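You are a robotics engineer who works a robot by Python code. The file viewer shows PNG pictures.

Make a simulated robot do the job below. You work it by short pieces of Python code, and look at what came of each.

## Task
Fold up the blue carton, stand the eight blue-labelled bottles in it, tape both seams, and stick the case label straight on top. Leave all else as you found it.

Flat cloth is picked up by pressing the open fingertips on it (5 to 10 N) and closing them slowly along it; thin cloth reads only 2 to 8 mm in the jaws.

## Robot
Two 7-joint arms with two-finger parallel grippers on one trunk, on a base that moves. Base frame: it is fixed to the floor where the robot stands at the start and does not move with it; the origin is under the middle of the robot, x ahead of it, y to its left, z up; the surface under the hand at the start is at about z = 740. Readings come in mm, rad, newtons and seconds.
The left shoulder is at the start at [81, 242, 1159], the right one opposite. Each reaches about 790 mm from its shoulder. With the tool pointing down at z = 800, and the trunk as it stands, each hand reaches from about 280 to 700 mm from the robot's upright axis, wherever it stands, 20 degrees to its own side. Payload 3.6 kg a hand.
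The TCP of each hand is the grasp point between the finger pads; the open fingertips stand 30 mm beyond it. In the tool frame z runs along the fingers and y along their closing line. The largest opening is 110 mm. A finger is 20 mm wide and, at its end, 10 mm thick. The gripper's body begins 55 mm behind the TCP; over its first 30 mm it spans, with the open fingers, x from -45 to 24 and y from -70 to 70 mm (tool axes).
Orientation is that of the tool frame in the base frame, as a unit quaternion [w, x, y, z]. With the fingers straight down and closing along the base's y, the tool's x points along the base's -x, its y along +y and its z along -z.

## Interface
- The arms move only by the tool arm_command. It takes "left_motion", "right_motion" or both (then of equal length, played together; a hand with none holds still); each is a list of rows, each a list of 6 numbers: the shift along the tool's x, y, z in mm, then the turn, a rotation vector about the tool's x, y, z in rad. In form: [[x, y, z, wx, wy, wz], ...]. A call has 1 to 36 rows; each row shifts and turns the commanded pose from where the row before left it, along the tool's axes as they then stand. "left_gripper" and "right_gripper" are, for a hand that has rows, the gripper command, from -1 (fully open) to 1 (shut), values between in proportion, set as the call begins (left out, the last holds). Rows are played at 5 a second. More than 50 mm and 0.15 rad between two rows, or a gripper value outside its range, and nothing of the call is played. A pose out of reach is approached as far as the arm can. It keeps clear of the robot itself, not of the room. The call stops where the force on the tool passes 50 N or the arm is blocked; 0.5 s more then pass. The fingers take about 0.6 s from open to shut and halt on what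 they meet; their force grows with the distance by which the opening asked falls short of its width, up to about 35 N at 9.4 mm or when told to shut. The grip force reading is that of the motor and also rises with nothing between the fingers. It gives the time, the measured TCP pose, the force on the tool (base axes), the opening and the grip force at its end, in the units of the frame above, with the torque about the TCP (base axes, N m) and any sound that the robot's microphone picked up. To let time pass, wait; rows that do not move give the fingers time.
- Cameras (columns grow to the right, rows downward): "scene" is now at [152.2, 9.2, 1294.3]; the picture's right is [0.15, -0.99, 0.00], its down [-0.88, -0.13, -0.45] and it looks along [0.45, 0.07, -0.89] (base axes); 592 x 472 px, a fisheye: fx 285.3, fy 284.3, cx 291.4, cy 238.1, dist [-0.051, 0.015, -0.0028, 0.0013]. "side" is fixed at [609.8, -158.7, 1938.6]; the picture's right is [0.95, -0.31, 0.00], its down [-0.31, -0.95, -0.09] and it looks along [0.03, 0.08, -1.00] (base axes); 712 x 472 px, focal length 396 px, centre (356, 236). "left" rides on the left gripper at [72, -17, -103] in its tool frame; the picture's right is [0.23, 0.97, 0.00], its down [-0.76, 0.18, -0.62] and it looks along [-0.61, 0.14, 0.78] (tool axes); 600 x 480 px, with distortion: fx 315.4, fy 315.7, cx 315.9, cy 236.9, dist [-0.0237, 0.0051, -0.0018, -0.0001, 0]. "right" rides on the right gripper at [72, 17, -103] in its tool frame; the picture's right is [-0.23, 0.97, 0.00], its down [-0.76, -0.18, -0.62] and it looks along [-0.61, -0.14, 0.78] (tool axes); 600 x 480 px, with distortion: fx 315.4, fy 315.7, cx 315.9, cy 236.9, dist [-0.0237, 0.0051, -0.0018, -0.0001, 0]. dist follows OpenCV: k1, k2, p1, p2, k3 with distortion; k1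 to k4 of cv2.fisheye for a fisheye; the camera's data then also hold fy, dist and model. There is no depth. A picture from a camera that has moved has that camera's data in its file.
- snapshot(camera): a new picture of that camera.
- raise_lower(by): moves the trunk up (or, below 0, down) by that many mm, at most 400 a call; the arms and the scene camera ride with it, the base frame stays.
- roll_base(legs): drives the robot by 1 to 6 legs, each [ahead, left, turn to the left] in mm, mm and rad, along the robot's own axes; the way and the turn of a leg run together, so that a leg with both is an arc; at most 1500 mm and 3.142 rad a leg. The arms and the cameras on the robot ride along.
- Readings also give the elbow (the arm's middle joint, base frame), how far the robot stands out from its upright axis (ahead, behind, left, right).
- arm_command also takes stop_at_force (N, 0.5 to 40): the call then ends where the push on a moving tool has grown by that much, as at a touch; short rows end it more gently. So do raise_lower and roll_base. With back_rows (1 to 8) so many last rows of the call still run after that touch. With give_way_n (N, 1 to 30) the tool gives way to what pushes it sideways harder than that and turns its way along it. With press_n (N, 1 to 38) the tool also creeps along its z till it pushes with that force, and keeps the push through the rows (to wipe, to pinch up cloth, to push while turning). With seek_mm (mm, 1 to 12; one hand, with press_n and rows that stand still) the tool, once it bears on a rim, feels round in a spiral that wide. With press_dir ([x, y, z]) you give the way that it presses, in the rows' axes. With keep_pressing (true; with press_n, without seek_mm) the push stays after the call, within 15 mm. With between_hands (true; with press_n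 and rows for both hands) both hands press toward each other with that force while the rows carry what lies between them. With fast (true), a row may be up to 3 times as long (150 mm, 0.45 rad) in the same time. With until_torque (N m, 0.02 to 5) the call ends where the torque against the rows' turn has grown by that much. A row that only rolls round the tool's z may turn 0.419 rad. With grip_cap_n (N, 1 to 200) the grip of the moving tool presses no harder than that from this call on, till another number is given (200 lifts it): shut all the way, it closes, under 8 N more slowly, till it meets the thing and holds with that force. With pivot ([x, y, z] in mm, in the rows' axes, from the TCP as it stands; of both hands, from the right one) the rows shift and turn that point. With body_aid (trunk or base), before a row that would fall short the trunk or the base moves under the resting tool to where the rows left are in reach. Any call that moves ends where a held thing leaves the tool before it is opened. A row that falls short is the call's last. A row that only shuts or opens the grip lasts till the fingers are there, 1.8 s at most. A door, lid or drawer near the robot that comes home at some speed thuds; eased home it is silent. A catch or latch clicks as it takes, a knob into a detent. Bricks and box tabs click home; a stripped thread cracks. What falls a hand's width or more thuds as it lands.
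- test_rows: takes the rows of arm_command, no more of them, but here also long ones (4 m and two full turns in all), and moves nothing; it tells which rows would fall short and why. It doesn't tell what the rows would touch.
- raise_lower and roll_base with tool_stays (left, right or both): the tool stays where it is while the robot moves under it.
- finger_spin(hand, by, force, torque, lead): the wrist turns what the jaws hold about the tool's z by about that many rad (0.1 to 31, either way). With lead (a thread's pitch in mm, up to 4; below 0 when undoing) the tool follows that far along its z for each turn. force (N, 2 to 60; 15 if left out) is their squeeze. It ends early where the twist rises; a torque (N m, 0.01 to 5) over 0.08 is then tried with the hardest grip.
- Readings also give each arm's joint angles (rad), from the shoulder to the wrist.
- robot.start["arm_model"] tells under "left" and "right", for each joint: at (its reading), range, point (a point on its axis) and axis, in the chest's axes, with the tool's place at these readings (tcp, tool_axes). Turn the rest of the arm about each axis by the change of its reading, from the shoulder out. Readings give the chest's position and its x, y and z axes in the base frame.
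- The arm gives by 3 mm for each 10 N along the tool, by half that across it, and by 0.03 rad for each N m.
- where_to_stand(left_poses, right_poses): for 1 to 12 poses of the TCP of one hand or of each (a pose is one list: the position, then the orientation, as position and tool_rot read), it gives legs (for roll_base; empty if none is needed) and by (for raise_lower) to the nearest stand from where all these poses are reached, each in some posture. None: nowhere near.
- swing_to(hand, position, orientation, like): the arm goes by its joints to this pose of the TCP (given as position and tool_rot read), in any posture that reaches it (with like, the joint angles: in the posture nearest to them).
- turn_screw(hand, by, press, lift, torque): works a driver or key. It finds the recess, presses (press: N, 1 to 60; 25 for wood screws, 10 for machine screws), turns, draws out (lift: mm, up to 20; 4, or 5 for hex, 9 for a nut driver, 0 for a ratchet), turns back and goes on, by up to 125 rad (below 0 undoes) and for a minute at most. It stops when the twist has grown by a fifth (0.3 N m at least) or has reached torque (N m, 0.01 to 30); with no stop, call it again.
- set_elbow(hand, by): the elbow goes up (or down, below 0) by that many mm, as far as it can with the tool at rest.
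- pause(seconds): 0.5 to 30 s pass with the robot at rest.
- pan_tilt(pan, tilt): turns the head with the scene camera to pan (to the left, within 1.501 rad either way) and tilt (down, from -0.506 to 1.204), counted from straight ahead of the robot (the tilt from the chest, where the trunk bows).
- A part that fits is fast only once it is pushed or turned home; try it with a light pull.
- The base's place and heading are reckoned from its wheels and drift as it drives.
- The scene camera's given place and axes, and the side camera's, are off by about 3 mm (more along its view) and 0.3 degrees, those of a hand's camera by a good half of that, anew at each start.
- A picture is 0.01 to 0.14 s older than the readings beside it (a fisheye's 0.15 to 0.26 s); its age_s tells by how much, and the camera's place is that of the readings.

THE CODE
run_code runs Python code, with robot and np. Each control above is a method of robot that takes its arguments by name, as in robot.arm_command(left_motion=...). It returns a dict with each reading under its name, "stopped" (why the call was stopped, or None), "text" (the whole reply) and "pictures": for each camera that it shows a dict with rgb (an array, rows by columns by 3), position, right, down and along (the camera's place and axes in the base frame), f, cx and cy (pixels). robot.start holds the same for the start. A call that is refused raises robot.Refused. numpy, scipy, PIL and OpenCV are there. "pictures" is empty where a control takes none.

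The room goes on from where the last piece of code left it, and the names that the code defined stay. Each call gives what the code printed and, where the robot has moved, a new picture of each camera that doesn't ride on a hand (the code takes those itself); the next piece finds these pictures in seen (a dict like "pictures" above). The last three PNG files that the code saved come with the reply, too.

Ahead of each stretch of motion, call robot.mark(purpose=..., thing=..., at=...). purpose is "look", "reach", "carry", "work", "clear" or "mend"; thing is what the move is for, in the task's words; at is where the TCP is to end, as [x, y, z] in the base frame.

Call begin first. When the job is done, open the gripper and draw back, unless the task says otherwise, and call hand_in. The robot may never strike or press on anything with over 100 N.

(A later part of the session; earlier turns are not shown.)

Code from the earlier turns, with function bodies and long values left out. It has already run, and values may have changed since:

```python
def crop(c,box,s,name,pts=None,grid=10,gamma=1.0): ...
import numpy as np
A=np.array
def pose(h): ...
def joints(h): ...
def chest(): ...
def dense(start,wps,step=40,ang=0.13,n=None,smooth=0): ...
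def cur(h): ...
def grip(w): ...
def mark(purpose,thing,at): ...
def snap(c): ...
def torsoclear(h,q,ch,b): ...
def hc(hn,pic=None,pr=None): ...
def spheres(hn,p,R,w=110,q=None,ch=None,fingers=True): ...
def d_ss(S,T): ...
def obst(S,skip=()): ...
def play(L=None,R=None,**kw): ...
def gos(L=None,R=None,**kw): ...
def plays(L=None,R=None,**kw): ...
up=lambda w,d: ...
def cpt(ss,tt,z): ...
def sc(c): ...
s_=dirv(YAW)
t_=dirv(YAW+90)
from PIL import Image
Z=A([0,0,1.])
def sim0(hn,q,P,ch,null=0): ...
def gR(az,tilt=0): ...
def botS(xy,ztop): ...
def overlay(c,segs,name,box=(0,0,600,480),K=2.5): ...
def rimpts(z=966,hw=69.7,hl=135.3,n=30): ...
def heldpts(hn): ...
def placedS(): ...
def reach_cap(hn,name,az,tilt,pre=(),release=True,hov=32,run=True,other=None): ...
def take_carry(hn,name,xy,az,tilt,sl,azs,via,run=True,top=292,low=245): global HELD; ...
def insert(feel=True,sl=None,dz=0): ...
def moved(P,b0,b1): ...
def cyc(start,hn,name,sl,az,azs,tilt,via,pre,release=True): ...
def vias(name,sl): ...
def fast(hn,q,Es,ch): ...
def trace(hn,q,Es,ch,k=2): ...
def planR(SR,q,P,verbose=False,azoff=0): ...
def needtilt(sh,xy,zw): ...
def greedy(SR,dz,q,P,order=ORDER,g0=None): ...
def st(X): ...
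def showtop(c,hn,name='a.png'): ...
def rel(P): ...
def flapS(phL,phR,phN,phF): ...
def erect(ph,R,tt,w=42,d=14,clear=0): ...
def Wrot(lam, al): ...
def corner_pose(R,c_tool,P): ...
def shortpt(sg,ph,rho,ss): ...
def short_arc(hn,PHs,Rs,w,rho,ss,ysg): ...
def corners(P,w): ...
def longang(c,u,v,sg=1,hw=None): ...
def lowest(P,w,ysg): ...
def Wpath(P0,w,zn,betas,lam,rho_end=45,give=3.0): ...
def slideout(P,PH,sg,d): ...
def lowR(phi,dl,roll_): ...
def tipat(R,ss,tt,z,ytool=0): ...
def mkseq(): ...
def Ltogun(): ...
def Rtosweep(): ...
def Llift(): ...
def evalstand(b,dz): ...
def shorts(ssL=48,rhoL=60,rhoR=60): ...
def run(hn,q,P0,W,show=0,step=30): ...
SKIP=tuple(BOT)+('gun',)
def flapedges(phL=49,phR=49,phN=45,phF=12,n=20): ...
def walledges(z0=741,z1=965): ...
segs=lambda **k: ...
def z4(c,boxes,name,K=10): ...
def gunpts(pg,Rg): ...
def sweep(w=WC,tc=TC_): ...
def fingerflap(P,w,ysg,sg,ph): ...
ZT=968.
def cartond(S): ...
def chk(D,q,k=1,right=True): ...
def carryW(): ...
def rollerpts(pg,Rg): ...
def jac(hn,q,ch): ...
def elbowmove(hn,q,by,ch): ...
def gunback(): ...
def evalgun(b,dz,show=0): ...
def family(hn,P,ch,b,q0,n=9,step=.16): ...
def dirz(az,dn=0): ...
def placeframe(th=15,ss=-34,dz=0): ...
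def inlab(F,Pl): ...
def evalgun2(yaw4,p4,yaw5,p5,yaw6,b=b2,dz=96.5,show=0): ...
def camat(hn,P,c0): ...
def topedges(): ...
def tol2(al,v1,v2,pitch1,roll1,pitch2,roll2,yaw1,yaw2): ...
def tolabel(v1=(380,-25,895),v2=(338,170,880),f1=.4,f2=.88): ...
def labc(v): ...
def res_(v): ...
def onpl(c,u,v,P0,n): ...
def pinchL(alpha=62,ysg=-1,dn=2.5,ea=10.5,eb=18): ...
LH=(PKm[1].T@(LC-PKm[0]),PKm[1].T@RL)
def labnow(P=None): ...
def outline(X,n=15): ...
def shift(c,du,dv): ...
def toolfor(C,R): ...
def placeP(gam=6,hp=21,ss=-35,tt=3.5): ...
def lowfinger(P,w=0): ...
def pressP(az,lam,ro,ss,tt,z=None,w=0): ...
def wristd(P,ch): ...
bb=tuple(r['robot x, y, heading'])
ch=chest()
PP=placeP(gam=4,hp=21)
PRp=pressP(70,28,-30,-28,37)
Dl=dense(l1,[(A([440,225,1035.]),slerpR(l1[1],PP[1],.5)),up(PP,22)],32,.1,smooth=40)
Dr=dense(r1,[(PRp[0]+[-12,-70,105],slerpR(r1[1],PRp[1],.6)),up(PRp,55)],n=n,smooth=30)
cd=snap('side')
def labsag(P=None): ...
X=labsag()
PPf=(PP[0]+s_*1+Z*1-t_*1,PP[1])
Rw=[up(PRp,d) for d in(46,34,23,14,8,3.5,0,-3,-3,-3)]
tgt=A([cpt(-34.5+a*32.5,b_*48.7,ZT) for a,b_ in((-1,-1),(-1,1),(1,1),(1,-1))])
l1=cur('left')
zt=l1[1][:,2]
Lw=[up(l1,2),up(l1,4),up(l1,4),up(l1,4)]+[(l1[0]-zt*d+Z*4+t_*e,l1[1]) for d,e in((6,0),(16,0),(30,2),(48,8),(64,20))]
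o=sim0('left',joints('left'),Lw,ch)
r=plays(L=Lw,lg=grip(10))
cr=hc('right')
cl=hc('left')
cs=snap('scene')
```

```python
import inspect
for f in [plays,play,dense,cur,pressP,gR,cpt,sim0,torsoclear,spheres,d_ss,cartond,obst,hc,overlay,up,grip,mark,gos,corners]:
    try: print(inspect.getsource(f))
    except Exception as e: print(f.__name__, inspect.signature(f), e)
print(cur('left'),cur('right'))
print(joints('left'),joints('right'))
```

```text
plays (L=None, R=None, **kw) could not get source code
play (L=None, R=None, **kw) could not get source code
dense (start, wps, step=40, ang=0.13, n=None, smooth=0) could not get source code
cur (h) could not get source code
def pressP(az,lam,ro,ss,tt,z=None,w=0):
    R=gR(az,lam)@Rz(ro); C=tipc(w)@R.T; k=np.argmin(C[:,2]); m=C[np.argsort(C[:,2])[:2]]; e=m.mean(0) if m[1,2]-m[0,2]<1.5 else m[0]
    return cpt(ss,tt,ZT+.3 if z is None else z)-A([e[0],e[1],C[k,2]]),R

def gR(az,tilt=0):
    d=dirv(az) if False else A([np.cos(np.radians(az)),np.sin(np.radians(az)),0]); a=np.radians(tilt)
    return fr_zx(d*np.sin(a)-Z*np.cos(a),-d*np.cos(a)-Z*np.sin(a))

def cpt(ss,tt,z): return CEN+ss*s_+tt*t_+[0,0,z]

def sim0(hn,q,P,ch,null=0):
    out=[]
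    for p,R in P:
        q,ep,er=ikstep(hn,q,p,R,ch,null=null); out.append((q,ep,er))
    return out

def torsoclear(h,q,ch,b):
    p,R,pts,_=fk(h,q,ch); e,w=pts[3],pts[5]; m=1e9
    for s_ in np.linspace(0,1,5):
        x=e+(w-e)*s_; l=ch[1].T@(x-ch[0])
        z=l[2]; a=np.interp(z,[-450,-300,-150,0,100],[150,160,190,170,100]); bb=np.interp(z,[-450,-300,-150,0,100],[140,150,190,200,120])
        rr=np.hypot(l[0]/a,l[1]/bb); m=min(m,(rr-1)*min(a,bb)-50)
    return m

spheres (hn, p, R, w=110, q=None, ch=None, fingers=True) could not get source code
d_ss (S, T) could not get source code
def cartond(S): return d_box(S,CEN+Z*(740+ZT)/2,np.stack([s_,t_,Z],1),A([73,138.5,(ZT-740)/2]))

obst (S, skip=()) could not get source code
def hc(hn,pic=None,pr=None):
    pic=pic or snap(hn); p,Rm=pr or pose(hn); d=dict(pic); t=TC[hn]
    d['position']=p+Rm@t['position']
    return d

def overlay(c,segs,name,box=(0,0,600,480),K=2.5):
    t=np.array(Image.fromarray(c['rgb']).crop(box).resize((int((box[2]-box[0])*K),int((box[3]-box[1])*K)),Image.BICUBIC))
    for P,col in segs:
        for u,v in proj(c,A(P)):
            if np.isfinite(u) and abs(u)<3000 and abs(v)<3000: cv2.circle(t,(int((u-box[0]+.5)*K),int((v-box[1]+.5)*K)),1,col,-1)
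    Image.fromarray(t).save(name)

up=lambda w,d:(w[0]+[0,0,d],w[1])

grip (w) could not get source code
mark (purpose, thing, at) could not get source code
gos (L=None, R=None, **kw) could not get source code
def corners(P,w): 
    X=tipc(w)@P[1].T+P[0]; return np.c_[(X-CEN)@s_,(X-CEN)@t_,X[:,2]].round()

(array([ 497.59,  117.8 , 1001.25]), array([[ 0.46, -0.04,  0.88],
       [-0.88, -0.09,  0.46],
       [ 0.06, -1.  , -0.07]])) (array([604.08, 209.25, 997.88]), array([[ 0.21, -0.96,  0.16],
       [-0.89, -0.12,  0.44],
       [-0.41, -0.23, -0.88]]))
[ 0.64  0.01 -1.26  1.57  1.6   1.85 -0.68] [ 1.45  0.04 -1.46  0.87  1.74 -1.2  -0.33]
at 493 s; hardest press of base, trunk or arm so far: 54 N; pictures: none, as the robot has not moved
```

```python
ch=chest()
L0=cur('left'); R0=cur('right')
qL=joints('left'); qR=joints('right')
print(pose('left')[0],pose('right')[0])
print(corners(L0,10))
print(corners(R0,0))
# left orientation variants: rotate about world z
def yawP(P,deg,pos): 
    a=np.radians(deg); Rw=np.array([[np.cos(a),-np.sin(a),0],[np.sin(a),np.cos(a),0],[0,0,1]])
    return (A(pos,float),Rw@P[1])
for name,wps in dict(
 a=[yawP(L0,0,(480,125,1020)),yawP(L0,-25,(440,225,1035)),yawP(L0,-50,(380,300,1020))],
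 b=[yawP(L0,0,(480,125,1020)),yawP(L0,-15,(440,225,1035)),yawP(L0,-25,(400,330,1030))],
 c=[yawP(L0,0,(480,125,1020)),yawP(L0,-10,(440,225,1035)),yawP(L0,-20,(400,380,1030))],
).items():
    P=dense(L0,wps,step=35,ang=0.12,smooth=1)
    o=sim0('left',qL,P,ch)
    SR=spheres('right',*R0,w=0,q=qR,ch=ch)
    print(name,len(P))
    for (p,Rm),(q,ep,er) in zip(P,o):
        S=spheres('left',p,Rm,w=30,q=q,ch=ch)
        print(p.round(),np.round(q,2),round(ep,1),'tc',round(torsoclear('left',q,ch,bb)),'LR',round(d_ss(S,SR)),'cart',np.round(cartond(S)),obst(S,SKIP))
```

```text
[496.8 117.6 999.4] [603.6 209.5 999.8]
[[-109.  -35. 1013.]
 [-110.  -38.  984.]
 [-100.  -52. 1014.]
 [-101.  -54.  985.]]
[[-14.  56. 977.]
 [-32.  54. 973.]
 [-10.  39. 970.]
 [-28.  37. 965.]]
a 9
[ 479.  129. 1021.] [ 0.61  0.06 -1.25  1.73  1.58  1.89 -0.79] 0.0 tc 35 LR 31 cart 57.0 {'table': np.float64(223.98112666780787), 'disp': np.float64(148.98112666780787), 'wall': np.float64(512.7547401400209), 'card': np.float64(303.084679402957)}
[ 469.  153. 1024.] [ 0.63  0.22 -1.27  1.89  1.71  1.79 -0.74] 0.0 tc 40 LR 35 cart 67.0 {'table': np.float64(227.6641219724562), 'disp': np.float64(152.6641219724562), 'wall': np.float64(525.7384146105782), 'card': np.float64(337.88071244680225)}
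[ 459.  178. 1028.] [ 0.66  0.38 -1.29  2.02  1.84  1.67 -0.67] 0.0 tc 44 LR 41 cart 77.0 {'table': np.float64(231.34711727710453), 'disp': np.float64(157.71720447985575), 'wall': np.float64(539.0035190797946), 'card': np.float64(373.393868193436)}
[ 449.  202. 1032.] [ 0.69  0.54 -1.31  2.12  1.97  1.53 -0.55] 0.0 tc 55 LR 52 cart 88.0 {'table': np.float64(235.03011258175286), 'disp': np.float64(164.24375896297008), 'wall': np.float64(552.5613262919785), 'card': np.float64(409.4883757788085)}
[ 439.  226. 1035.] [ 0.72  0.71 -1.33  2.19  2.07  1.35 -0.42] 0.0 tc 73 LR 69 cart 99.0 {'table': np.float64(238.35210426411538), 'disp': np.float64(176.02444523354532), 'wall': np.float64(566.687078374868), 'card': np.float64(434.2101230404763)}
[ 424.  245. 1031.] [ 0.73  0.86 -1.35  2.23  2.12  1.15 -0.25] 0.1 tc 93 LR 90 cart 111.0 {'table': np.float64(236.02664126588766), 'disp': np.float64(184.96025780073035), 'wall': np.float64(584.5240647781113), 'card': np.float64(452.8986795756398)}
[ 409.  263. 1027.] [ 0.72  0.99 -1.36  2.25  2.11  0.93 -0.06] 0.1 tc 117 LR 112 cart 124.0 {'table': np.float64(234.92542262807456), 'disp': np.float64(197.9001136150738), 'wall': np.float64(602.6671105446935), 'card': np.float64(471.78567346998096)}
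[ 395.  282. 1024.] [ 0.7   1.11 -1.34  2.23  2.02  0.72  0.19] 0.1 tc 146 LR 134 cart 137.0 {'table': np.float64(234.89527803243686), 'disp': np.float64(213.98152894807745), 'wall': np.float64(620.1865092185755), 'card': np.float64(490.8910723301385)}
[ 380.  300. 1020.] [ 0.65  1.21 -1.28  2.2   1.78  0.52  0.55] 0.0 tc 176 LR 156 cart 151.0 {'table': np.float64(235.78002241953945), 'disp': np.float64(224.24623337466), 'wall': np.float64(637.8732973193311), 'card': np.float64(510.2319866461868)}
b 8
[ 478.  129. 1021.] [ 0.61  0.06 -1.24  1.73  1.57  1.89 -0.79] 0.0 tc 35 LR 31 cart 57.0 {'table': np.float64(224.03682188819073), 'disp': np.float64(149.03682188819073), 'wall': np.float64(513.0393614716795), 'card': np.float64(302.7769735678609)}
[ 467.  157. 1025.] [ 0.62  0.21 -1.25  1.88  1.67  1.82 -0.77] 0.0 tc 39 LR 37 cart 69.0 {'table': np.float64(228.31149354619959), 'disp': np.float64(153.31149354619959), 'wall': np.float64(528.6574766526036), 'card': np.float64(337.1934864969861)}
[ 456.  186. 1029.] [ 0.63  0.36 -1.26  2.01  1.78  1.75 -0.72] 0.0 tc 42 LR 44 cart 81.0 {'table': np.float64(232.58616520420844), 'disp': np.float64(159.10952808314852), 'wall': np.float64(544.4098345559267), 'card': np.float64(372.4439344934154)}
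[ 444.  214. 1033.] [ 0.65  0.52 -1.27  2.12  1.88  1.65 -0.63] 0.0 tc 49 LR 62 cart 93.0 {'table': np.float64(236.86083686221718), 'disp': np.float64(167.12361351211734), 'wall': np.float64(560.3008016019095), 'card': np.float64(408.3801871230321)}
[ 433.  243. 1034.] [ 0.66  0.67 -1.28  2.2   1.97  1.53 -0.52] 0.0 tc 63 LR 85 cart 104.0 {'table': np.float64(238.1168653671919), 'disp': np.float64(177.94451005228086), 'wall': np.float64(576.2515683658917), 'card': np.float64(441.3336391615028)}
[ 422.  272. 1033.] [ 0.67  0.81 -1.29  2.24  2.02  1.41 -0.39] 0.0 tc 82 LR 111 cart 114.0 {'table': np.float64(238.4303476460001), 'disp': np.float64(192.0657878499648), 'wall': np.float64(592.229405161567), 'card': np.float64(472.7468944746919)}
[ 411.  301. 1031.] [ 0.67  0.95 -1.29  2.26  2.06  1.27 -0.24] 0.0 tc 105 LR 138 cart 124.0 {'table': np.float64(239.86048380329086), 'disp': np.float64(210.62407186448394), 'wall': np.float64(608.2678938443634), 'card': np.float64(504.64398490791643)}
[ 400.  330. 1030.] [ 0.66  1.09 -1.29  2.27  2.06  1.12 -0.07] 0.0 tc 132 LR 166 cart 134.0 {'table': np.float64(242.35654775546453), 'disp': np.float64(232.61326345455706), 'wall': np.float64(624.3675164412074), 'card': np.float64(536.9545780738482)}
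c 9
[ 478.  131. 1021.] [ 0.61  0.07 -1.24  1.74  1.57  1.89 -0.8 ] 0.0 tc 35 LR 31 cart 58.0 {'table': np.float64(224.29269523272455), 'disp': np.float64(149.29269523272455), 'wall': np.float64(514.0353869565729), 'card': np.float64(304.2176493515093)}
[ 466.  161. 1025.] [ 0.61  0.2  -1.24  1.88  1.65  1.84 -0.78] 0.0 tc 38 LR 37 cart 70.0 {'table': np.float64(228.823240235267), 'disp': np.float64(153.823240235267), 'wall': np.float64(530.8987821730465), 'card': np.float64(337.5843010005969)}
[ 454.  191. 1030.] [ 0.61  0.34 -1.24  2.01  1.74  1.79 -0.75] 0.0 tc 42 LR 48 cart 83.0 {'table': np.float64(233.3537852378098), 'disp': np.float64(159.9324954380511), 'wall': np.float64(547.8284862049685), 'card': np.float64(371.81686876889825)}
[ 441.  221. 1034.] [ 0.62  0.49 -1.24  2.12  1.83  1.72 -0.68] 0.0 tc 47 LR 68 cart 96.0 {'table': np.float64(237.88820227313124), 'disp': np.float64(168.68323920408122), 'wall': np.float64(564.8261586448413), 'card': np.float64(406.7479018474558)}
[ 433.  253. 1034.] [ 0.63  0.63 -1.25  2.18  1.91  1.63 -0.58] 0.0 tc 62 LR 93 cart 104.0 {'table': np.float64(238.10532949596802), 'disp': np.float64(179.12568711718905), 'wall': np.float64(578.9373426707754), 'card': np.float64(437.1676349294782)}
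[ 425.  285. 1033.] [ 0.64  0.77 -1.25  2.22  1.98  1.52 -0.46] 0.0 tc 82 LR 120 cart 111.0 {'table': np.float64(238.50364595355637), 'disp': np.float64(194.49880603603904), 'wall': np.float64(592.6657673307062), 'card': np.float64(467.64449458438685)}
[ 416.  316. 1032.] [ 0.65  0.91 -1.25  2.24  2.03  1.39 -0.32] 0.0 tc 106 LR 149 cart 119.0 {'table': np.float64(239.7161328277231), 'disp': np.float64(214.36662196959617), 'wall': np.float64(606.4270067820531), 'card': np.float64(498.7958013604357)}
[ 408.  348. 1031.] [ 0.65  1.04 -1.25  2.25  2.06  1.25 -0.16] 0.0 tc 132 LR 178 cart 130.0 {'table': np.float64(241.42139737861362), 'disp': np.float64(237.6715429754021), 'wall': np.float64(620.2213848434773), 'card': np.float64(530.5223926715116)}
[ 400.  380. 1030.] [ 0.64  1.17 -1.24  2.23  2.06  1.11  0.02] 0.0 tc 161 LR 209 cart 147.0 {'table': np.float64(244.02283198047166), 'disp': np.float64(263.55176101986456), 'wall': np.float64(634.0491828839215), 'card': np.float64(562.7435185840014)}
at 493 s; hardest press of base, trunk or arm so far: 54 N; pictures: none, as the robot has not moved
```

```python
cR=hc('right'); overlay(cR,[(topedges(),(255,0,0)),(outline(tgt),(0,255,0))],'r.png',K=2)
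cL=hc('left'); overlay(cL,[(topedges(),(255,0,0)),(outline(tgt),(0,255,0))],'l.png',K=2)
s=snap('scene'); Image.fromarray(s['rgb']).resize((1184,944),Image.BICUBIC).save('s.png')
```

```text
at 493 s; hardest press of base, trunk or arm so far: 54 N; pictures: r.png, l.png, s.png
```

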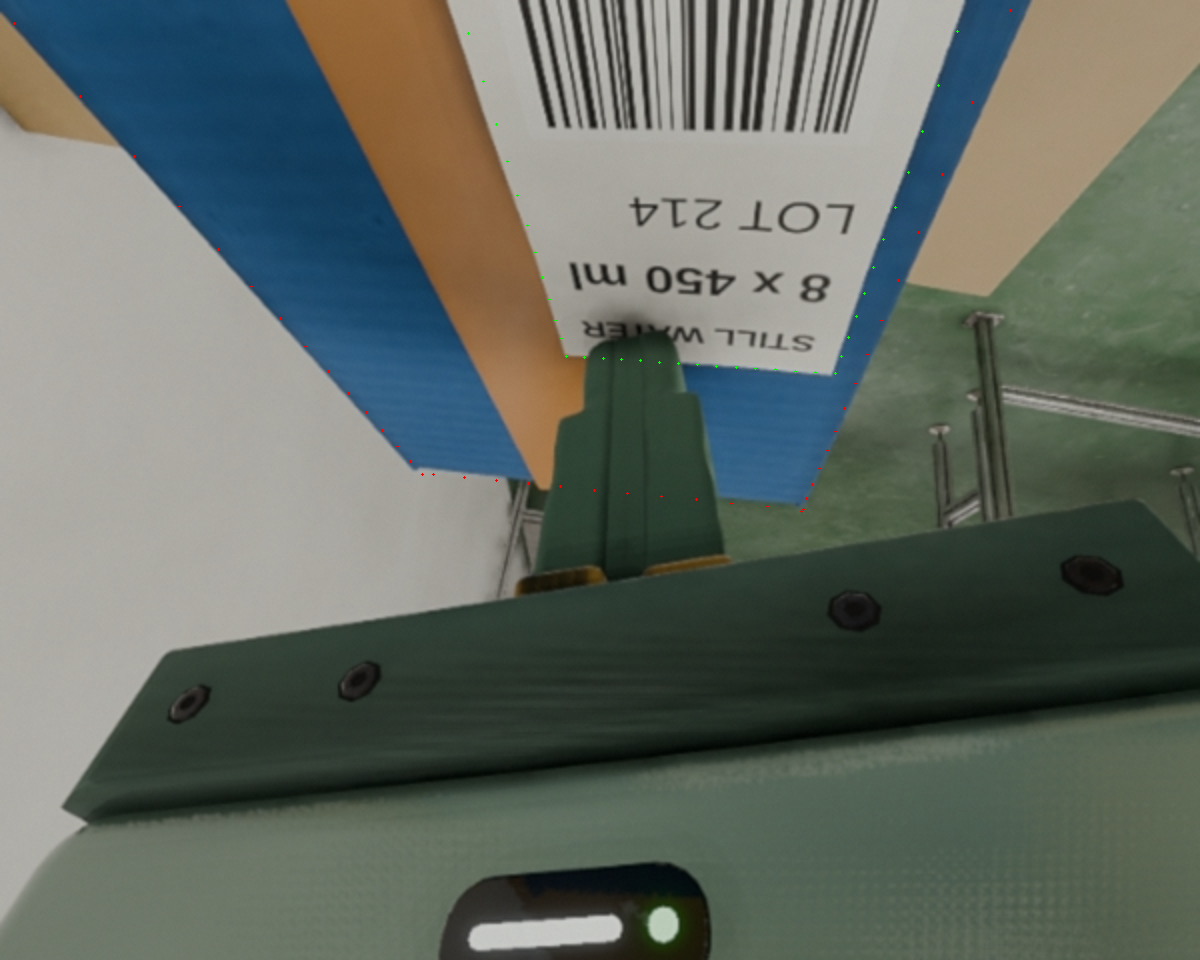

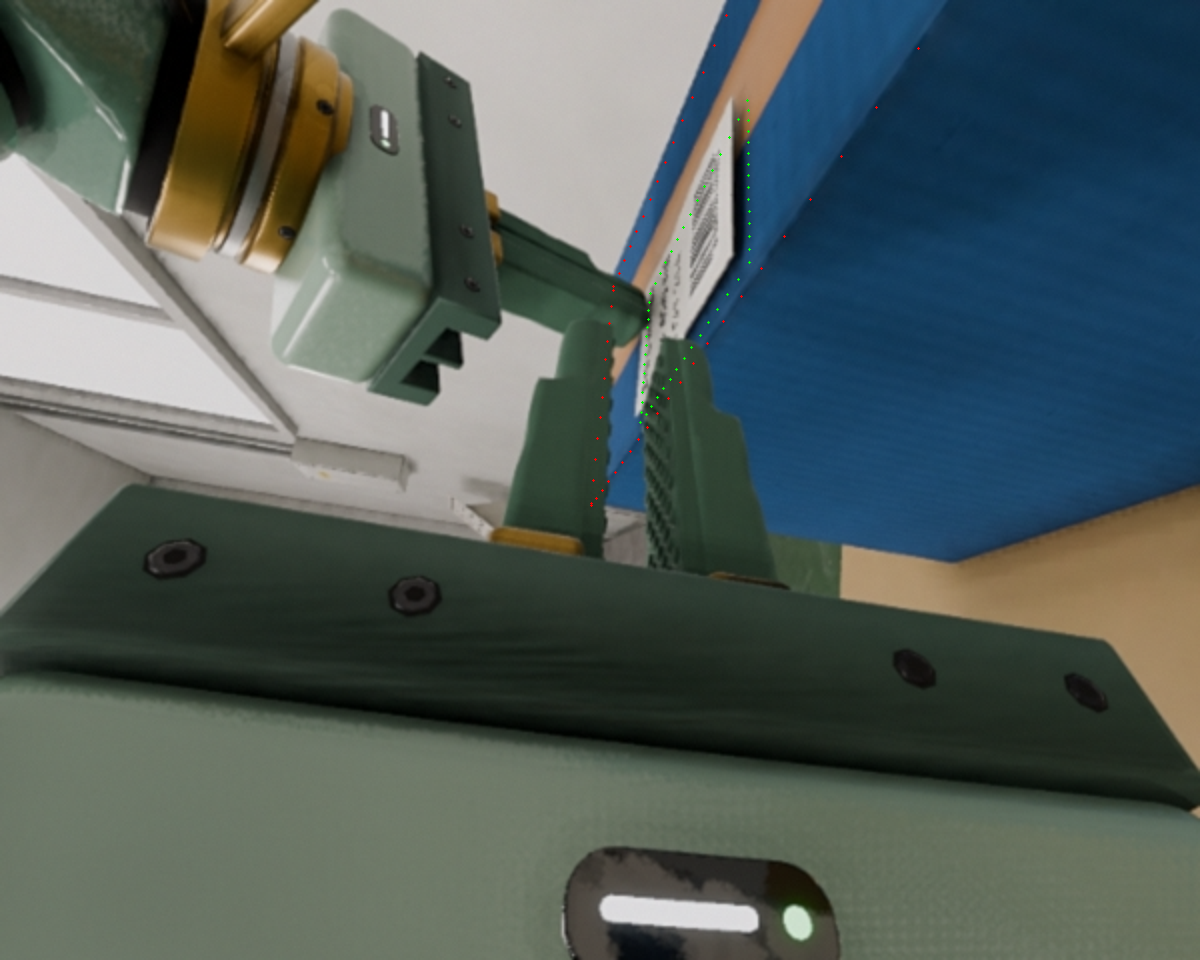

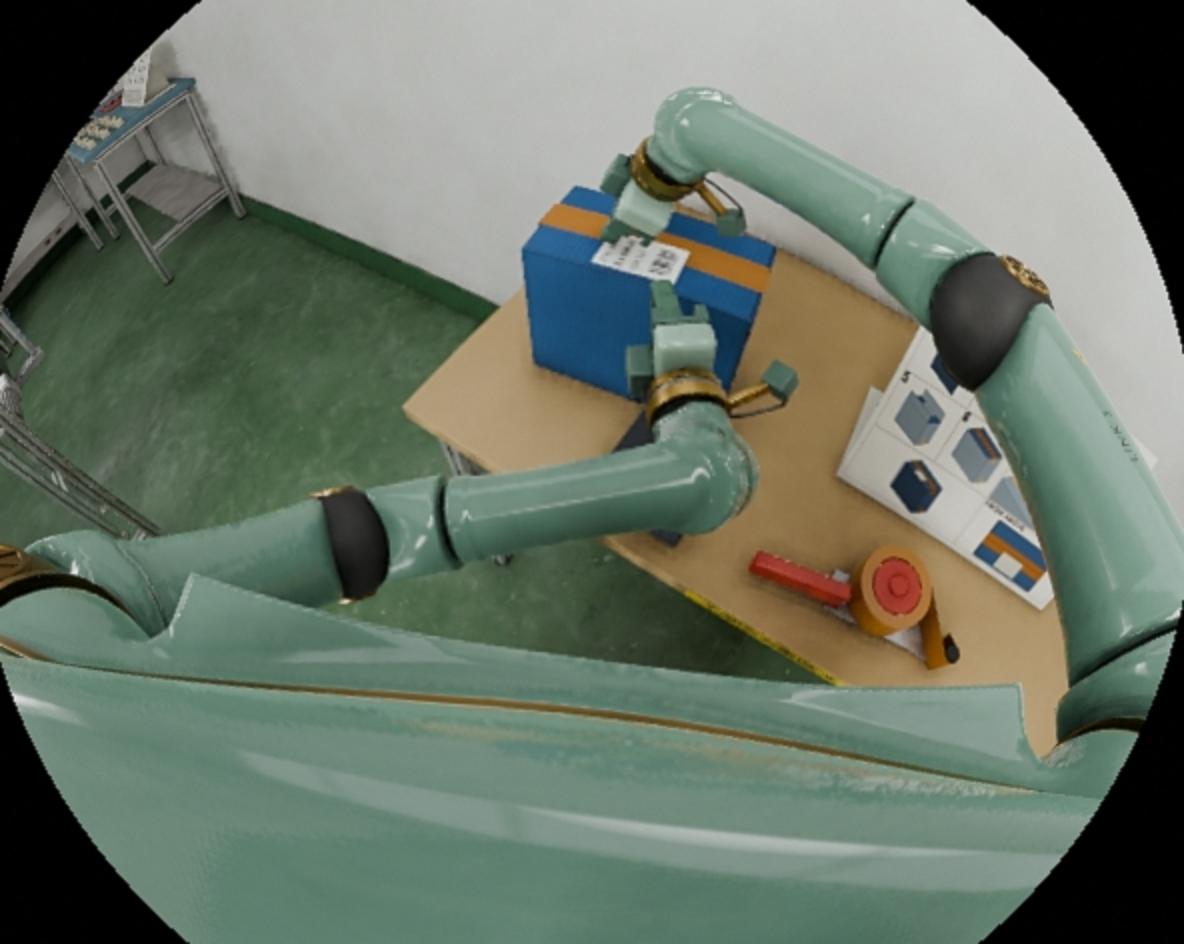

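```python
wps=[yawP(L0,0,(480,125,1016)),yawP(L0,-25,(440,225,1025)),yawP(L0,-55,(385,310,1005))]
PLo=dense(L0,wps,step=30,ang=0.11,smooth=1)
o=sim0('left',qL,PLo,ch)
SR=spheres('right',*R0,w=0,q=qR,ch=ch)
for (p,Rm),(q,ep,er) in zip(PLo,o):
    S=spheres('left',p,Rm,w=110,q=q,ch=ch)
    print(p.round(),np.round(q,2),round(ep,1),'tc',round(torsoclear('left',q,ch,bb)),'LR',round(d_ss(S,SR)),'cart',np.round(cartond(S)),{k:round(v) for k,v in obst(S,SKIP).items()})
SLf=S
print('start, open:',d_ss(spheres('left',*L0,w=110,q=qL,ch=ch),SR),cartond(spheres('left',*L0,w=110,q=qL,ch=ch)))
W=[up(pressP(70,28,-30,-30,tt),-3.3) for tt in np.linspace(30,-41,9)]
o=sim0('right',qR,W,ch)
for (p,Rm),(q,ep,er) in zip(W,o):
    S=spheres('right',p,Rm,w=0,q=q,ch=ch)
    print(p.round(),np.round(q,2),round(ep,1),'tc',round(torsoclear('right',q,ch,bb)),'LR',round(d_ss(S,SLf)),{k:round(v) for k,v in obst(S,SKIP).items()})
print(grip(110),grip(10),grip(0))
```

```text
[ 478.  129. 1016.] [ 0.61  0.07 -1.25  1.72  1.58  1.88 -0.78] 0.0 tc 36 LR 20 cart 50.0 {'table': 203, 'disp': 128, 'wall': 512, 'card': 301}
[ 469.  153. 1019.] [ 0.63  0.22 -1.27  1.87  1.7   1.78 -0.72] 0.0 tc 41 LR 24 cart 60.0 {'table': 205, 'disp': 131, 'wall': 524, 'card': 335}
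[ 459.  177. 1021.] [ 0.65  0.38 -1.3   2.    1.83  1.67 -0.64] 0.0 tc 46 LR 34 cart 70.0 {'table': 208, 'disp': 137, 'wall': 537, 'card': 369}
[ 450.  201. 1023.] [ 0.68  0.54 -1.32  2.1   1.95  1.53 -0.53] 0.0 tc 56 LR 51 cart 80.0 {'table': 210, 'disp': 145, 'wall': 550, 'card': 393}
[ 440.  225. 1025.] [ 0.72  0.7  -1.35  2.16  2.04  1.35 -0.39] 0.0 tc 74 LR 70 cart 90.0 {'table': 212, 'disp': 157, 'wall': 563, 'card': 416}
[ 429.  242. 1021.] [ 0.73  0.83 -1.37  2.19  2.09  1.16 -0.23] 0.0 tc 95 LR 86 cart 102.0 {'table': 208, 'disp': 162, 'wall': 577, 'card': 433}
[ 418.  259. 1017.] [ 0.74  0.95 -1.38  2.2   2.08  0.95 -0.05] 0.1 tc 119 LR 103 cart 113.0 {'table': 204, 'disp': 168, 'wall': 591, 'card': 449}
[ 407.  276. 1013.] [ 0.73  1.06 -1.37  2.18  2.01  0.75  0.17] 0.1 tc 147 LR 120 cart 124.0 {'table': 200, 'disp': 174, 'wall': 604, 'card': 466}
[ 396.  293. 1009.] [ 0.69  1.14 -1.32  2.14  1.82  0.55  0.49] 0.0 tc 176 LR 137 cart 136.0 {'table': 196, 'disp': 182, 'wall': 617, 'card': 483}
[ 385.  310. 1005.] [ 0.65  1.21 -1.27  2.08  1.41  0.42  0.98] 0.0 tc 207 LR 155 cart 148.0 {'table': 192, 'disp': 189, 'wall': 631, 'card': 500}
start, open: 10.49003788957452 30.886920390686527
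[602. 202. 998.] [ 1.44  0.08 -1.47  0.93  1.73 -1.2  -0.31] 0.0 tc 166 LR 158 {'table': 227, 'disp': 200, 'wall': 377, 'card': 260}
[602. 193. 998.] [ 1.44  0.11 -1.48  0.98  1.73 -1.2  -0.29] 0.2 tc 172 LR 164 {'table': 227, 'disp': 196, 'wall': 376, 'card': 252}
[602. 185. 998.] [ 1.44  0.15 -1.48  1.02  1.73 -1.2  -0.28] 0.2 tc 177 LR 171 {'table': 227, 'disp': 193, 'wall': 374, 'card': 244}
[602. 176. 998.] [ 1.44  0.18 -1.48  1.06  1.72 -1.2  -0.27] 0.2 tc 181 LR 177 {'table': 227, 'disp': 190, 'wall': 372, 'card': 237}
[602. 167. 998.] [ 1.44  0.21 -1.48  1.1   1.72 -1.2  -0.26] 0.1 tc 186 LR 183 {'table': 227, 'disp': 188, 'wall': 371, 'card': 229}
[602. 158. 998.] [ 1.44  0.24 -1.48  1.14  1.72 -1.2  -0.26] 0.1 tc 190 LR 190 {'table': 227, 'disp': 186, 'wall': 369, 'card': 222}
[602. 149. 998.] [ 1.44  0.27 -1.48  1.17  1.72 -1.2  -0.25] 0.1 tc 194 LR 197 {'table': 227, 'disp': 185, 'wall': 367, 'card': 215}
[602. 140. 998.] [ 1.44  0.3  -1.48  1.21  1.72 -1.2  -0.25] 0.1 tc 197 LR 204 {'table': 227, 'disp': 183, 'wall': 366, 'card': 208}
[602. 131. 998.] [ 1.43  0.33 -1.48  1.24  1.72 -1.2  -0.25] 0.1 tc 201 LR 211 {'table': 227, 'disp': 183, 'wall': 364, 'card': 201}
-1.0 0.8181818181818181 1.0
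at 493 s; hardest press of base, trunk or arm so far: 54 N; pictures: none, as the robot has not moved
```

```python
wps=[yawP(L0,0,(480,127,1014)),yawP(L0,-22,(440,225,1022)),yawP(L0,-42,(390,320,1010))]
PLo=dense(L0,wps,step=30,ang=0.11,smooth=1)
o=sim0('left',qL,PLo,ch)
print([round(torsoclear('left',q,ch,bb)) for q,_,_ in o],np.round(o[-1][0],2))
robot.mark(purpose='clear',thing='case label',at=[float(v) for v in PLo[-1][0]])
r=plays(L=PLo,lg=grip(85))
print(r['stopped']); print(r['text'][:1200])
cL=hc('left'); overlay(cL,[],'l.png',K=2)
```

```text
[37, 43, 48, 62, 82, 109, 140, 175] [ 0.68  1.19 -1.34  2.17  1.86  0.69  0.4 ]
test 8 rows: every row is in reach
t 495.1 stopped: None left joints allow a turn about the tool's z of: [3.491, -3.665] hardest press of base, trunk or arm so far: 54 N stops so far: 2, the hardest at 52 N
  left [389.8, 320.1, 1007.8] F [0.0, -1.3, 0.0] T [-0.01, -0.01, -0.01] open 85.1 0.2 q [ 0.69  1.18 -1.36  2.16  1.85  0.7   0.41]
   err left [-0.2  0.1 -2.2] 0.002
None
clock: 495.1
left_position: [389.8, 320.1, 1007.8]
left_tool_rot: [0.399, -0.467, 0.565, -0.55]
left_force: [0.0, -1.3, 0.0]
left_torque: [-0.01, -0.01, -0.01]
left_opening: 85.1
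left_finger_force: 0.2
left_joint angles: [0.691, 1.182, -1.356, 2.164, 1.854, 0.696, 0.408]
left_elbow: [6.2, 540.2, 1141.5]
right_position: [603.6, 209.6, 999.8]
right_tool_rot: [-0.228, 0.742, -0.624, -0.082]
right_force: [0.0, -1.8, 5.6]
right_torque: [-0.04, 0.02, 0.01]
right_opening: 0.1
right_finger_force: 26.3
right_joint angles: [1.45, 0.038, -1.466, 0.873, 1.74, -1.199, -0.333]
right_elbow: [417.6, -115.0, 1194.1]
left joints allow a turn about the tool's z of: [3.491, -3.665]
trunk travel left (down, up): [-370.0, 393.0]
robot x, y, heading: [9.4, 2.2, 0.274]
stands out: [666.0, 287.0, 588.0, 300.0]
chest position: [44.6, 12.8, 1256.7]
chest axes: [[0.9596, 0.2662, -0.0915], [-0.2673, 0.9636, 0.0001], [0.0882, 0.0244, 0.9958]]
head pan, tilt: [0.145, 1.103]
hardest press of base, trunk or arm so far: 54 N
stops so far: 2, the hardest at 52 N
at 495 s; hardest press of base, trunk or arm so far: 54 N; pictures: scene, side, l.png
```

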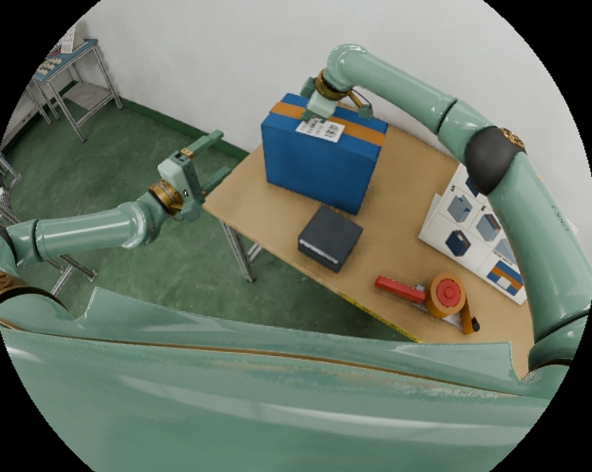

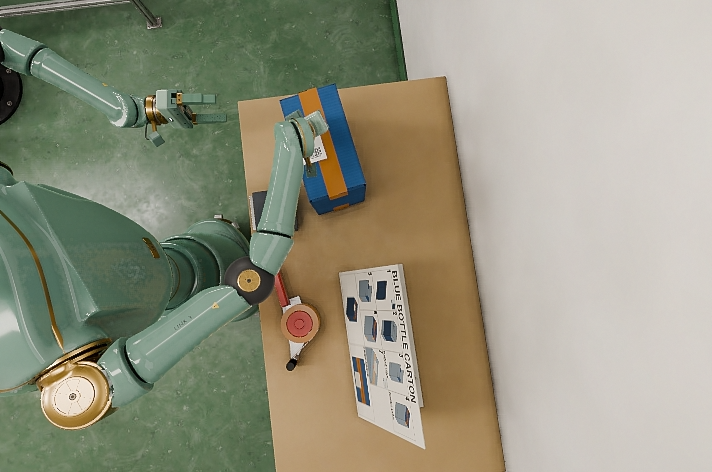

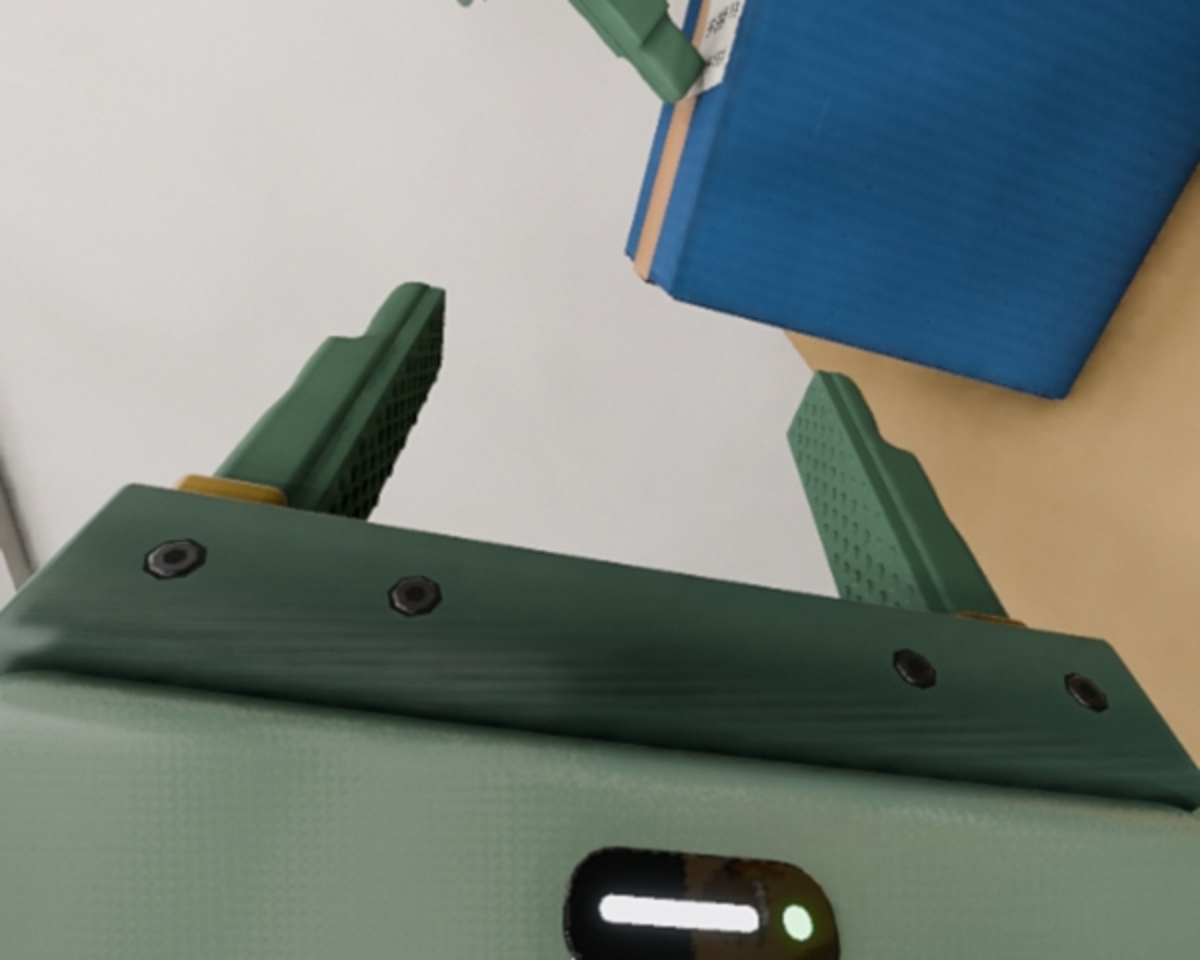

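```python
robot.mark(purpose='work',thing='case label',at=[float(v) for v in up(pressP(70,28,-30,-31,-41),-4.5)[0]])
W=[up(pressP(70,28,-30,ss,tt),-4.5) for ss,tt in [(-28.5,34),(-29,28),(-29.5,22)]]
r=plays(R=W)
cR=hc('right'); overlay(cR,[(topedges(),(255,0,0)),(outline(tgt),(0,255,0))],'r.png',K=2)
```

```text
test 3 rows: every row is in reach
t 496.2 stopped: None right joints allow a turn about the tool's z of: [3.84, -2.618] hardest press of base, trunk or arm so far: 54 N stops so far: 2, the hardest at 52 N
  right [600.2, 198.8, 1000.0] F [2.1, 8.5, 8.6] T [0.31, -0.01, -0.01] open 0.1 25.9 q [ 1.46  0.11 -1.51  0.98  1.75 -1.16 -0.3 ]
   err right [-2.3   4.54  3.62] 0.017
at 496 s; hardest press of base, trunk or arm so far: 54 N; pictures: scene, side, r.png
```

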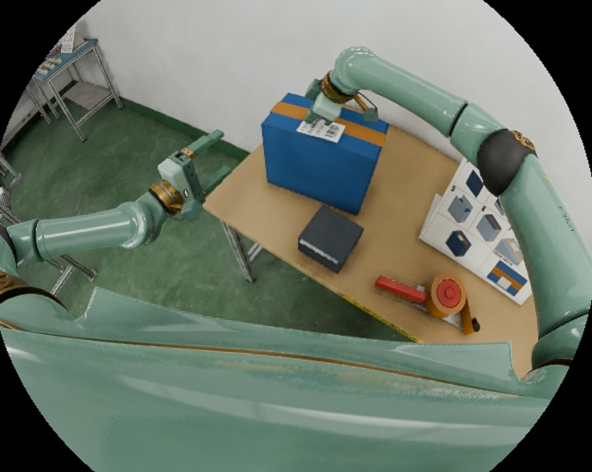

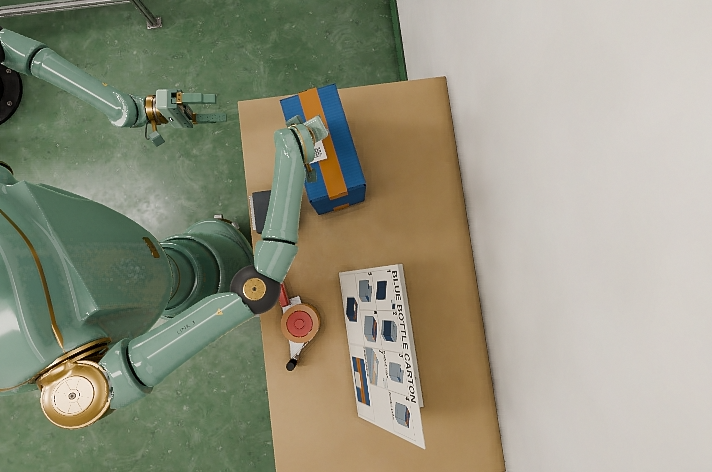

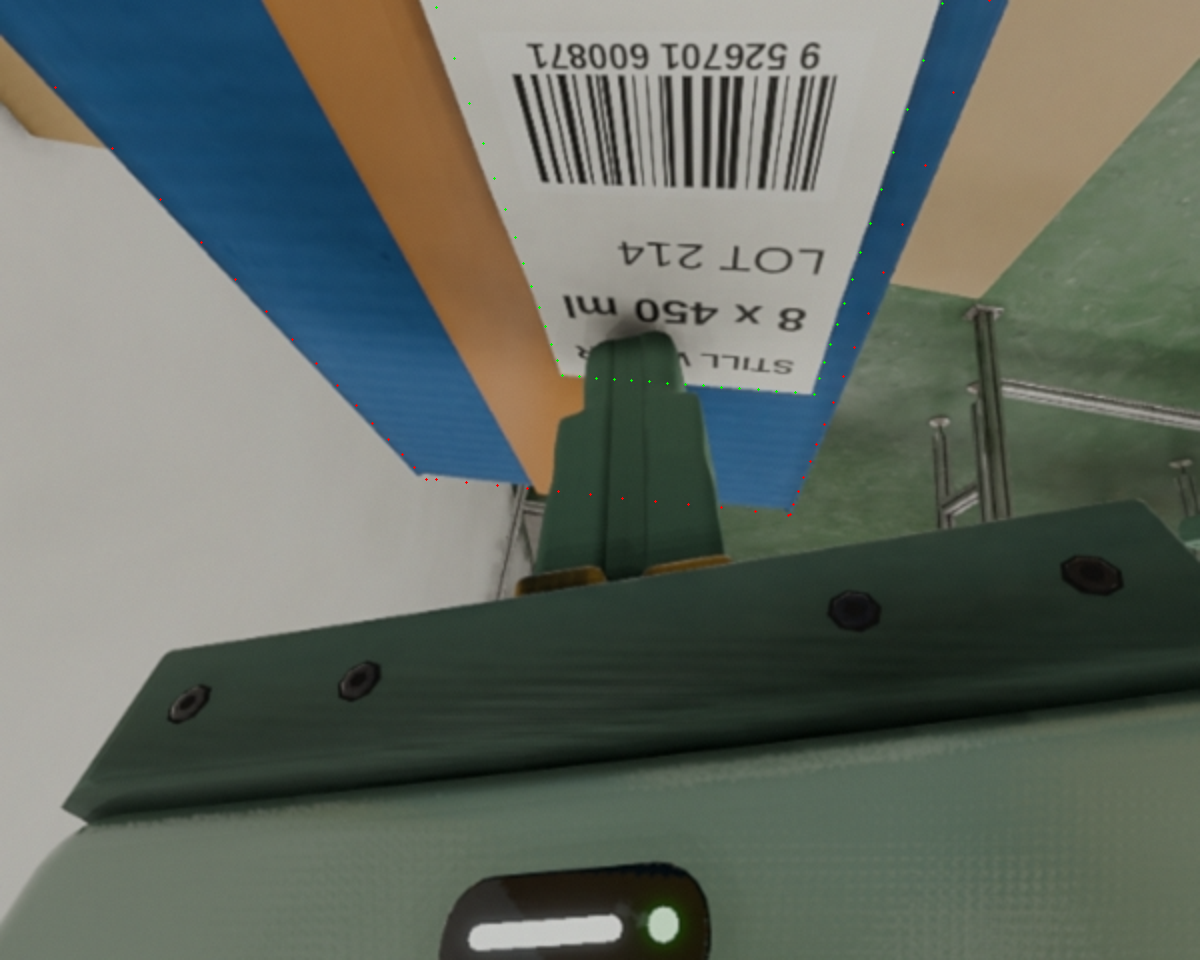

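```python
W=[up(pressP(70,28,-30,-30,tt),-4.5) for tt in np.linspace(16,-45,11)]
r=plays(R=W)
cR=hc('right'); overlay(cR,[(topedges(),(255,0,0)),(outline(tgt),(0,255,0))],'r.png',K=2)
cL=hc('left'); overlay(cL,[],'l.png',box=(250,0,450,160),K=5)
print(corners(pose('right'),0))
```

```text
test 11 rows: every row is in reach
t 498.8 stopped: None right joints allow a turn about the tool's z of: [3.316, -2.618] hardest press of base, trunk or arm so far: 54 N stops so far: 2, the hardest at 52 N
  right [601.2, 131.9, 1000.4] F [-0.6, 7.3, 7.7] T [0.27, 0.03, -0.02] open 0.1 26.1 q [ 1.45  0.34 -1.51  1.25  1.72 -1.17 -0.25]
   err right [-0.44  4.64  4.02] 0.015
[[-16. -21. 980.]
 [-34. -23. 976.]
 [-12. -38. 972.]
 [-30. -40. 968.]]
at 499 s; hardest press of base, trunk or arm so far: 54 N; pictures: scene, side, r.png, l.png
```

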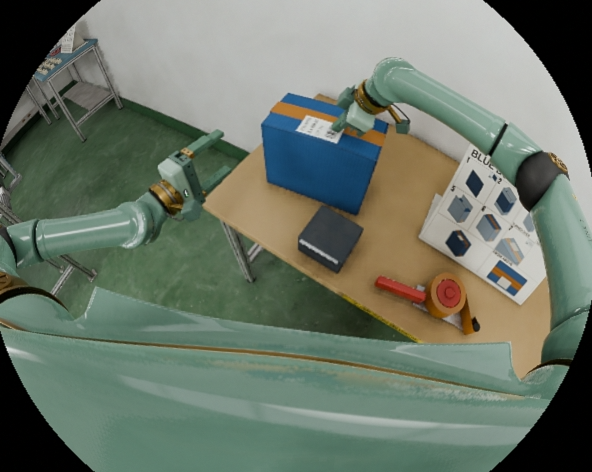

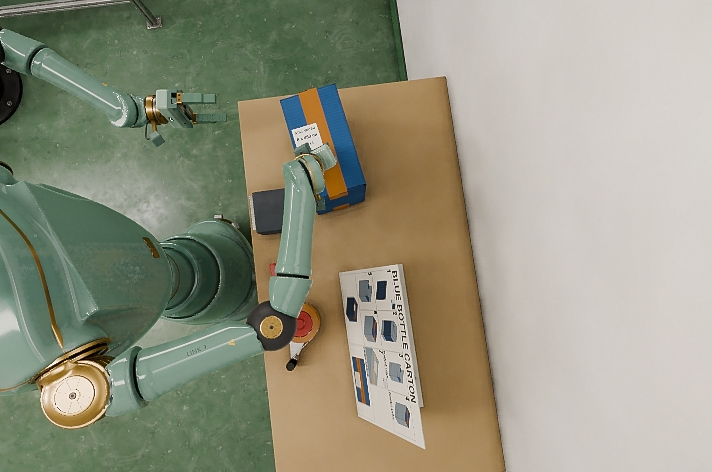

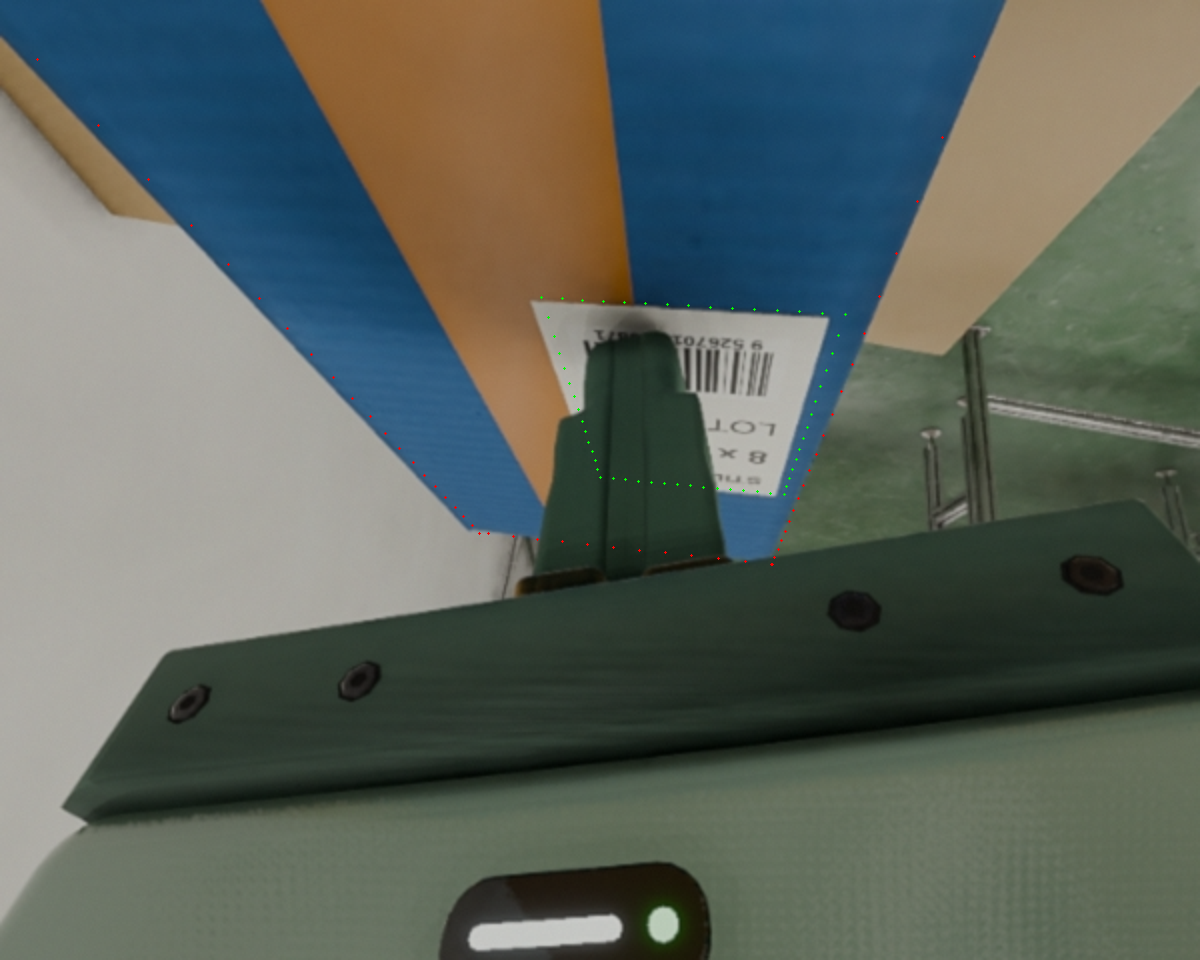

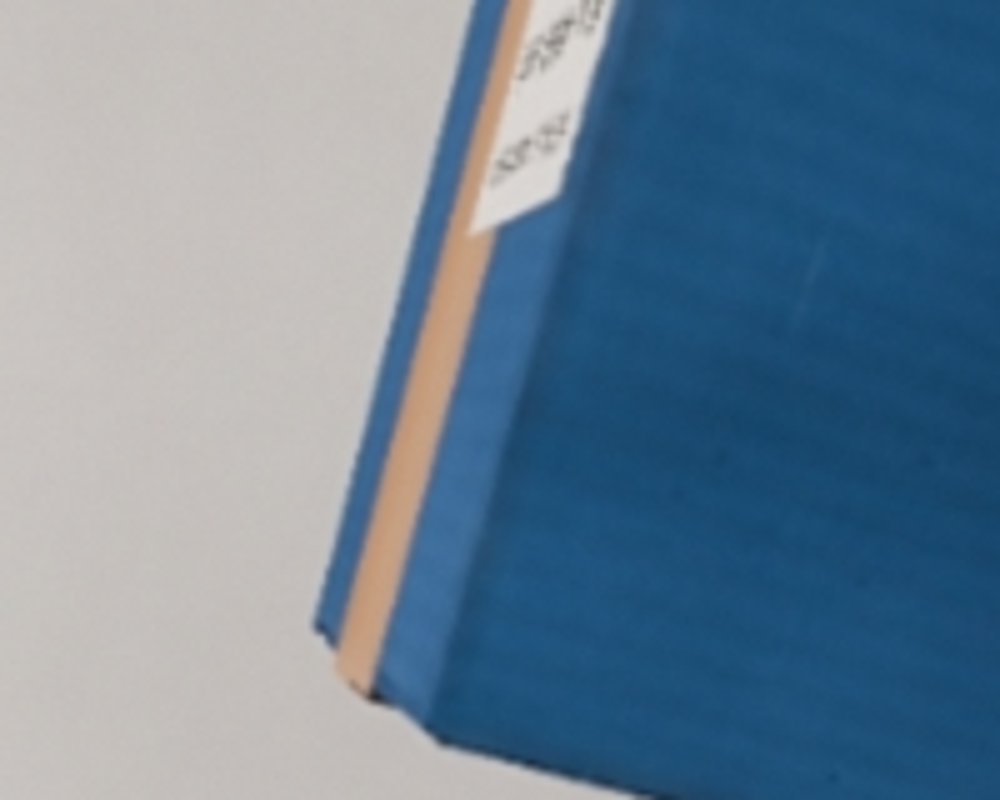

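```python
R1=cur('right'); qR=joints('right'); ch=chest()
wps=[(R1[0]+A([0,1,12]),R1[1]),(R1[0]+A([-8,-40,30]),R1[1])]
P1=dense(R1,wps,step=25,ang=0.1)
wps2=[yawP(R1,-10,(540,-10,1050)),yawP(R1,-20,(470,-110,1050))]
P2=dense(P1[-1],wps2,step=35,ang=0.1,smooth=1)
o=sim0('right',qR,P1+P2,ch)
for (p,Rm),(q,ep,er) in zip(P1+P2,o):
    S=spheres('right',p,Rm,w=85,q=q,ch=ch)
    print(p.round(),np.round(q,2),round(ep,1),'tc',round(torsoclear('right',q,ch,bb)),'cart',np.round(cartond(S)),{k:round(v) for k,v in obst(S,SKIP).items()})
robot.mark(purpose='clear',thing='case label',at=[float(v) for v in P2[-1][0]])
r=plays(R=P1)
cR=hc('right'); overlay(cR,[(outline(tgt),(0,255,0))],'r.png',K=2)
```

```text
[ 600.  122. 1011.] [ 1.47  0.37 -1.51  1.28  1.75 -1.21 -0.24] 0.0 tc 206 cart 2.0 {'table': 230, 'disp': 166, 'wall': 364, 'card': 199}
[ 597.  105. 1019.] [ 1.48  0.43 -1.5   1.36  1.76 -1.22 -0.22] 0.0 tc 212 cart 10.0 {'table': 238, 'disp': 173, 'wall': 364, 'card': 191}
[ 594.   87. 1026.] [ 1.49  0.49 -1.5   1.43  1.77 -1.23 -0.2 ] 0.0 tc 218 cart 18.0 {'table': 246, 'disp': 181, 'wall': 364, 'card': 185}
[ 578.   58. 1033.] [ 1.51  0.6  -1.52  1.59  1.73 -1.23 -0.08] 0.0 tc 225 cart 30.0 {'table': 253, 'disp': 184, 'wall': 373, 'card': 187}
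[ 562.   30. 1040.] [ 1.52  0.71 -1.54  1.74  1.7  -1.24  0.03] 0.0 tc 225 cart 45.0 {'table': 260, 'disp': 189, 'wall': 383, 'card': 195}
[ 546.    1. 1047.] [ 1.54  0.81 -1.54  1.87  1.68 -1.25  0.13] 0.0 tc 219 cart 67.0 {'table': 267, 'disp': 194, 'wall': 392, 'card': 201}
[ 528.  -27. 1050.] [ 1.55  0.91 -1.55  2.    1.65 -1.26  0.22] 0.0 tc 211 cart 85.0 {'table': 269, 'disp': 196, 'wall': 404, 'card': 186}
[ 509.  -55. 1050.] [ 1.55  1.02 -1.56  2.12  1.61 -1.27  0.29] 0.0 tc 199 cart 106.0 {'table': 269, 'disp': 201, 'wall': 418, 'card': 177}
[ 489.  -82. 1050.] [ 1.54  1.12 -1.57  2.23  1.58 -1.28  0.35] 0.0 tc 185 cart 131.0 {'table': 269, 'disp': 210, 'wall': 431, 'card': 175}
[ 470. -110. 1050.] [ 1.53  1.24 -1.58  2.33  1.55 -1.28  0.4 ] 0.0 tc 172 cart 160.0 {'table': 269, 'disp': 222, 'wall': 445, 'card': 180}
test 3 rows: every row is in reach
t 499.8 stopped: None right joints allow a turn about the tool's z of: [3.84, -2.793] hardest press of base, trunk or arm so far: 54 N stops so far: 2, the hardest at 52 N
  right [592.9, 88.6, 1025.4] F [-1.5, 0.3, -1.2] T [0.02, 0.01, 0.01] open 0.1 26.5 q [ 1.49  0.49 -1.5   1.44  1.76 -1.23 -0.18]
   err right [-0.74  1.34 -0.98] 0.006
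at 500 s; hardest press of base, trunk or arm so far: 54 N; pictures: scene, side, r.png
```

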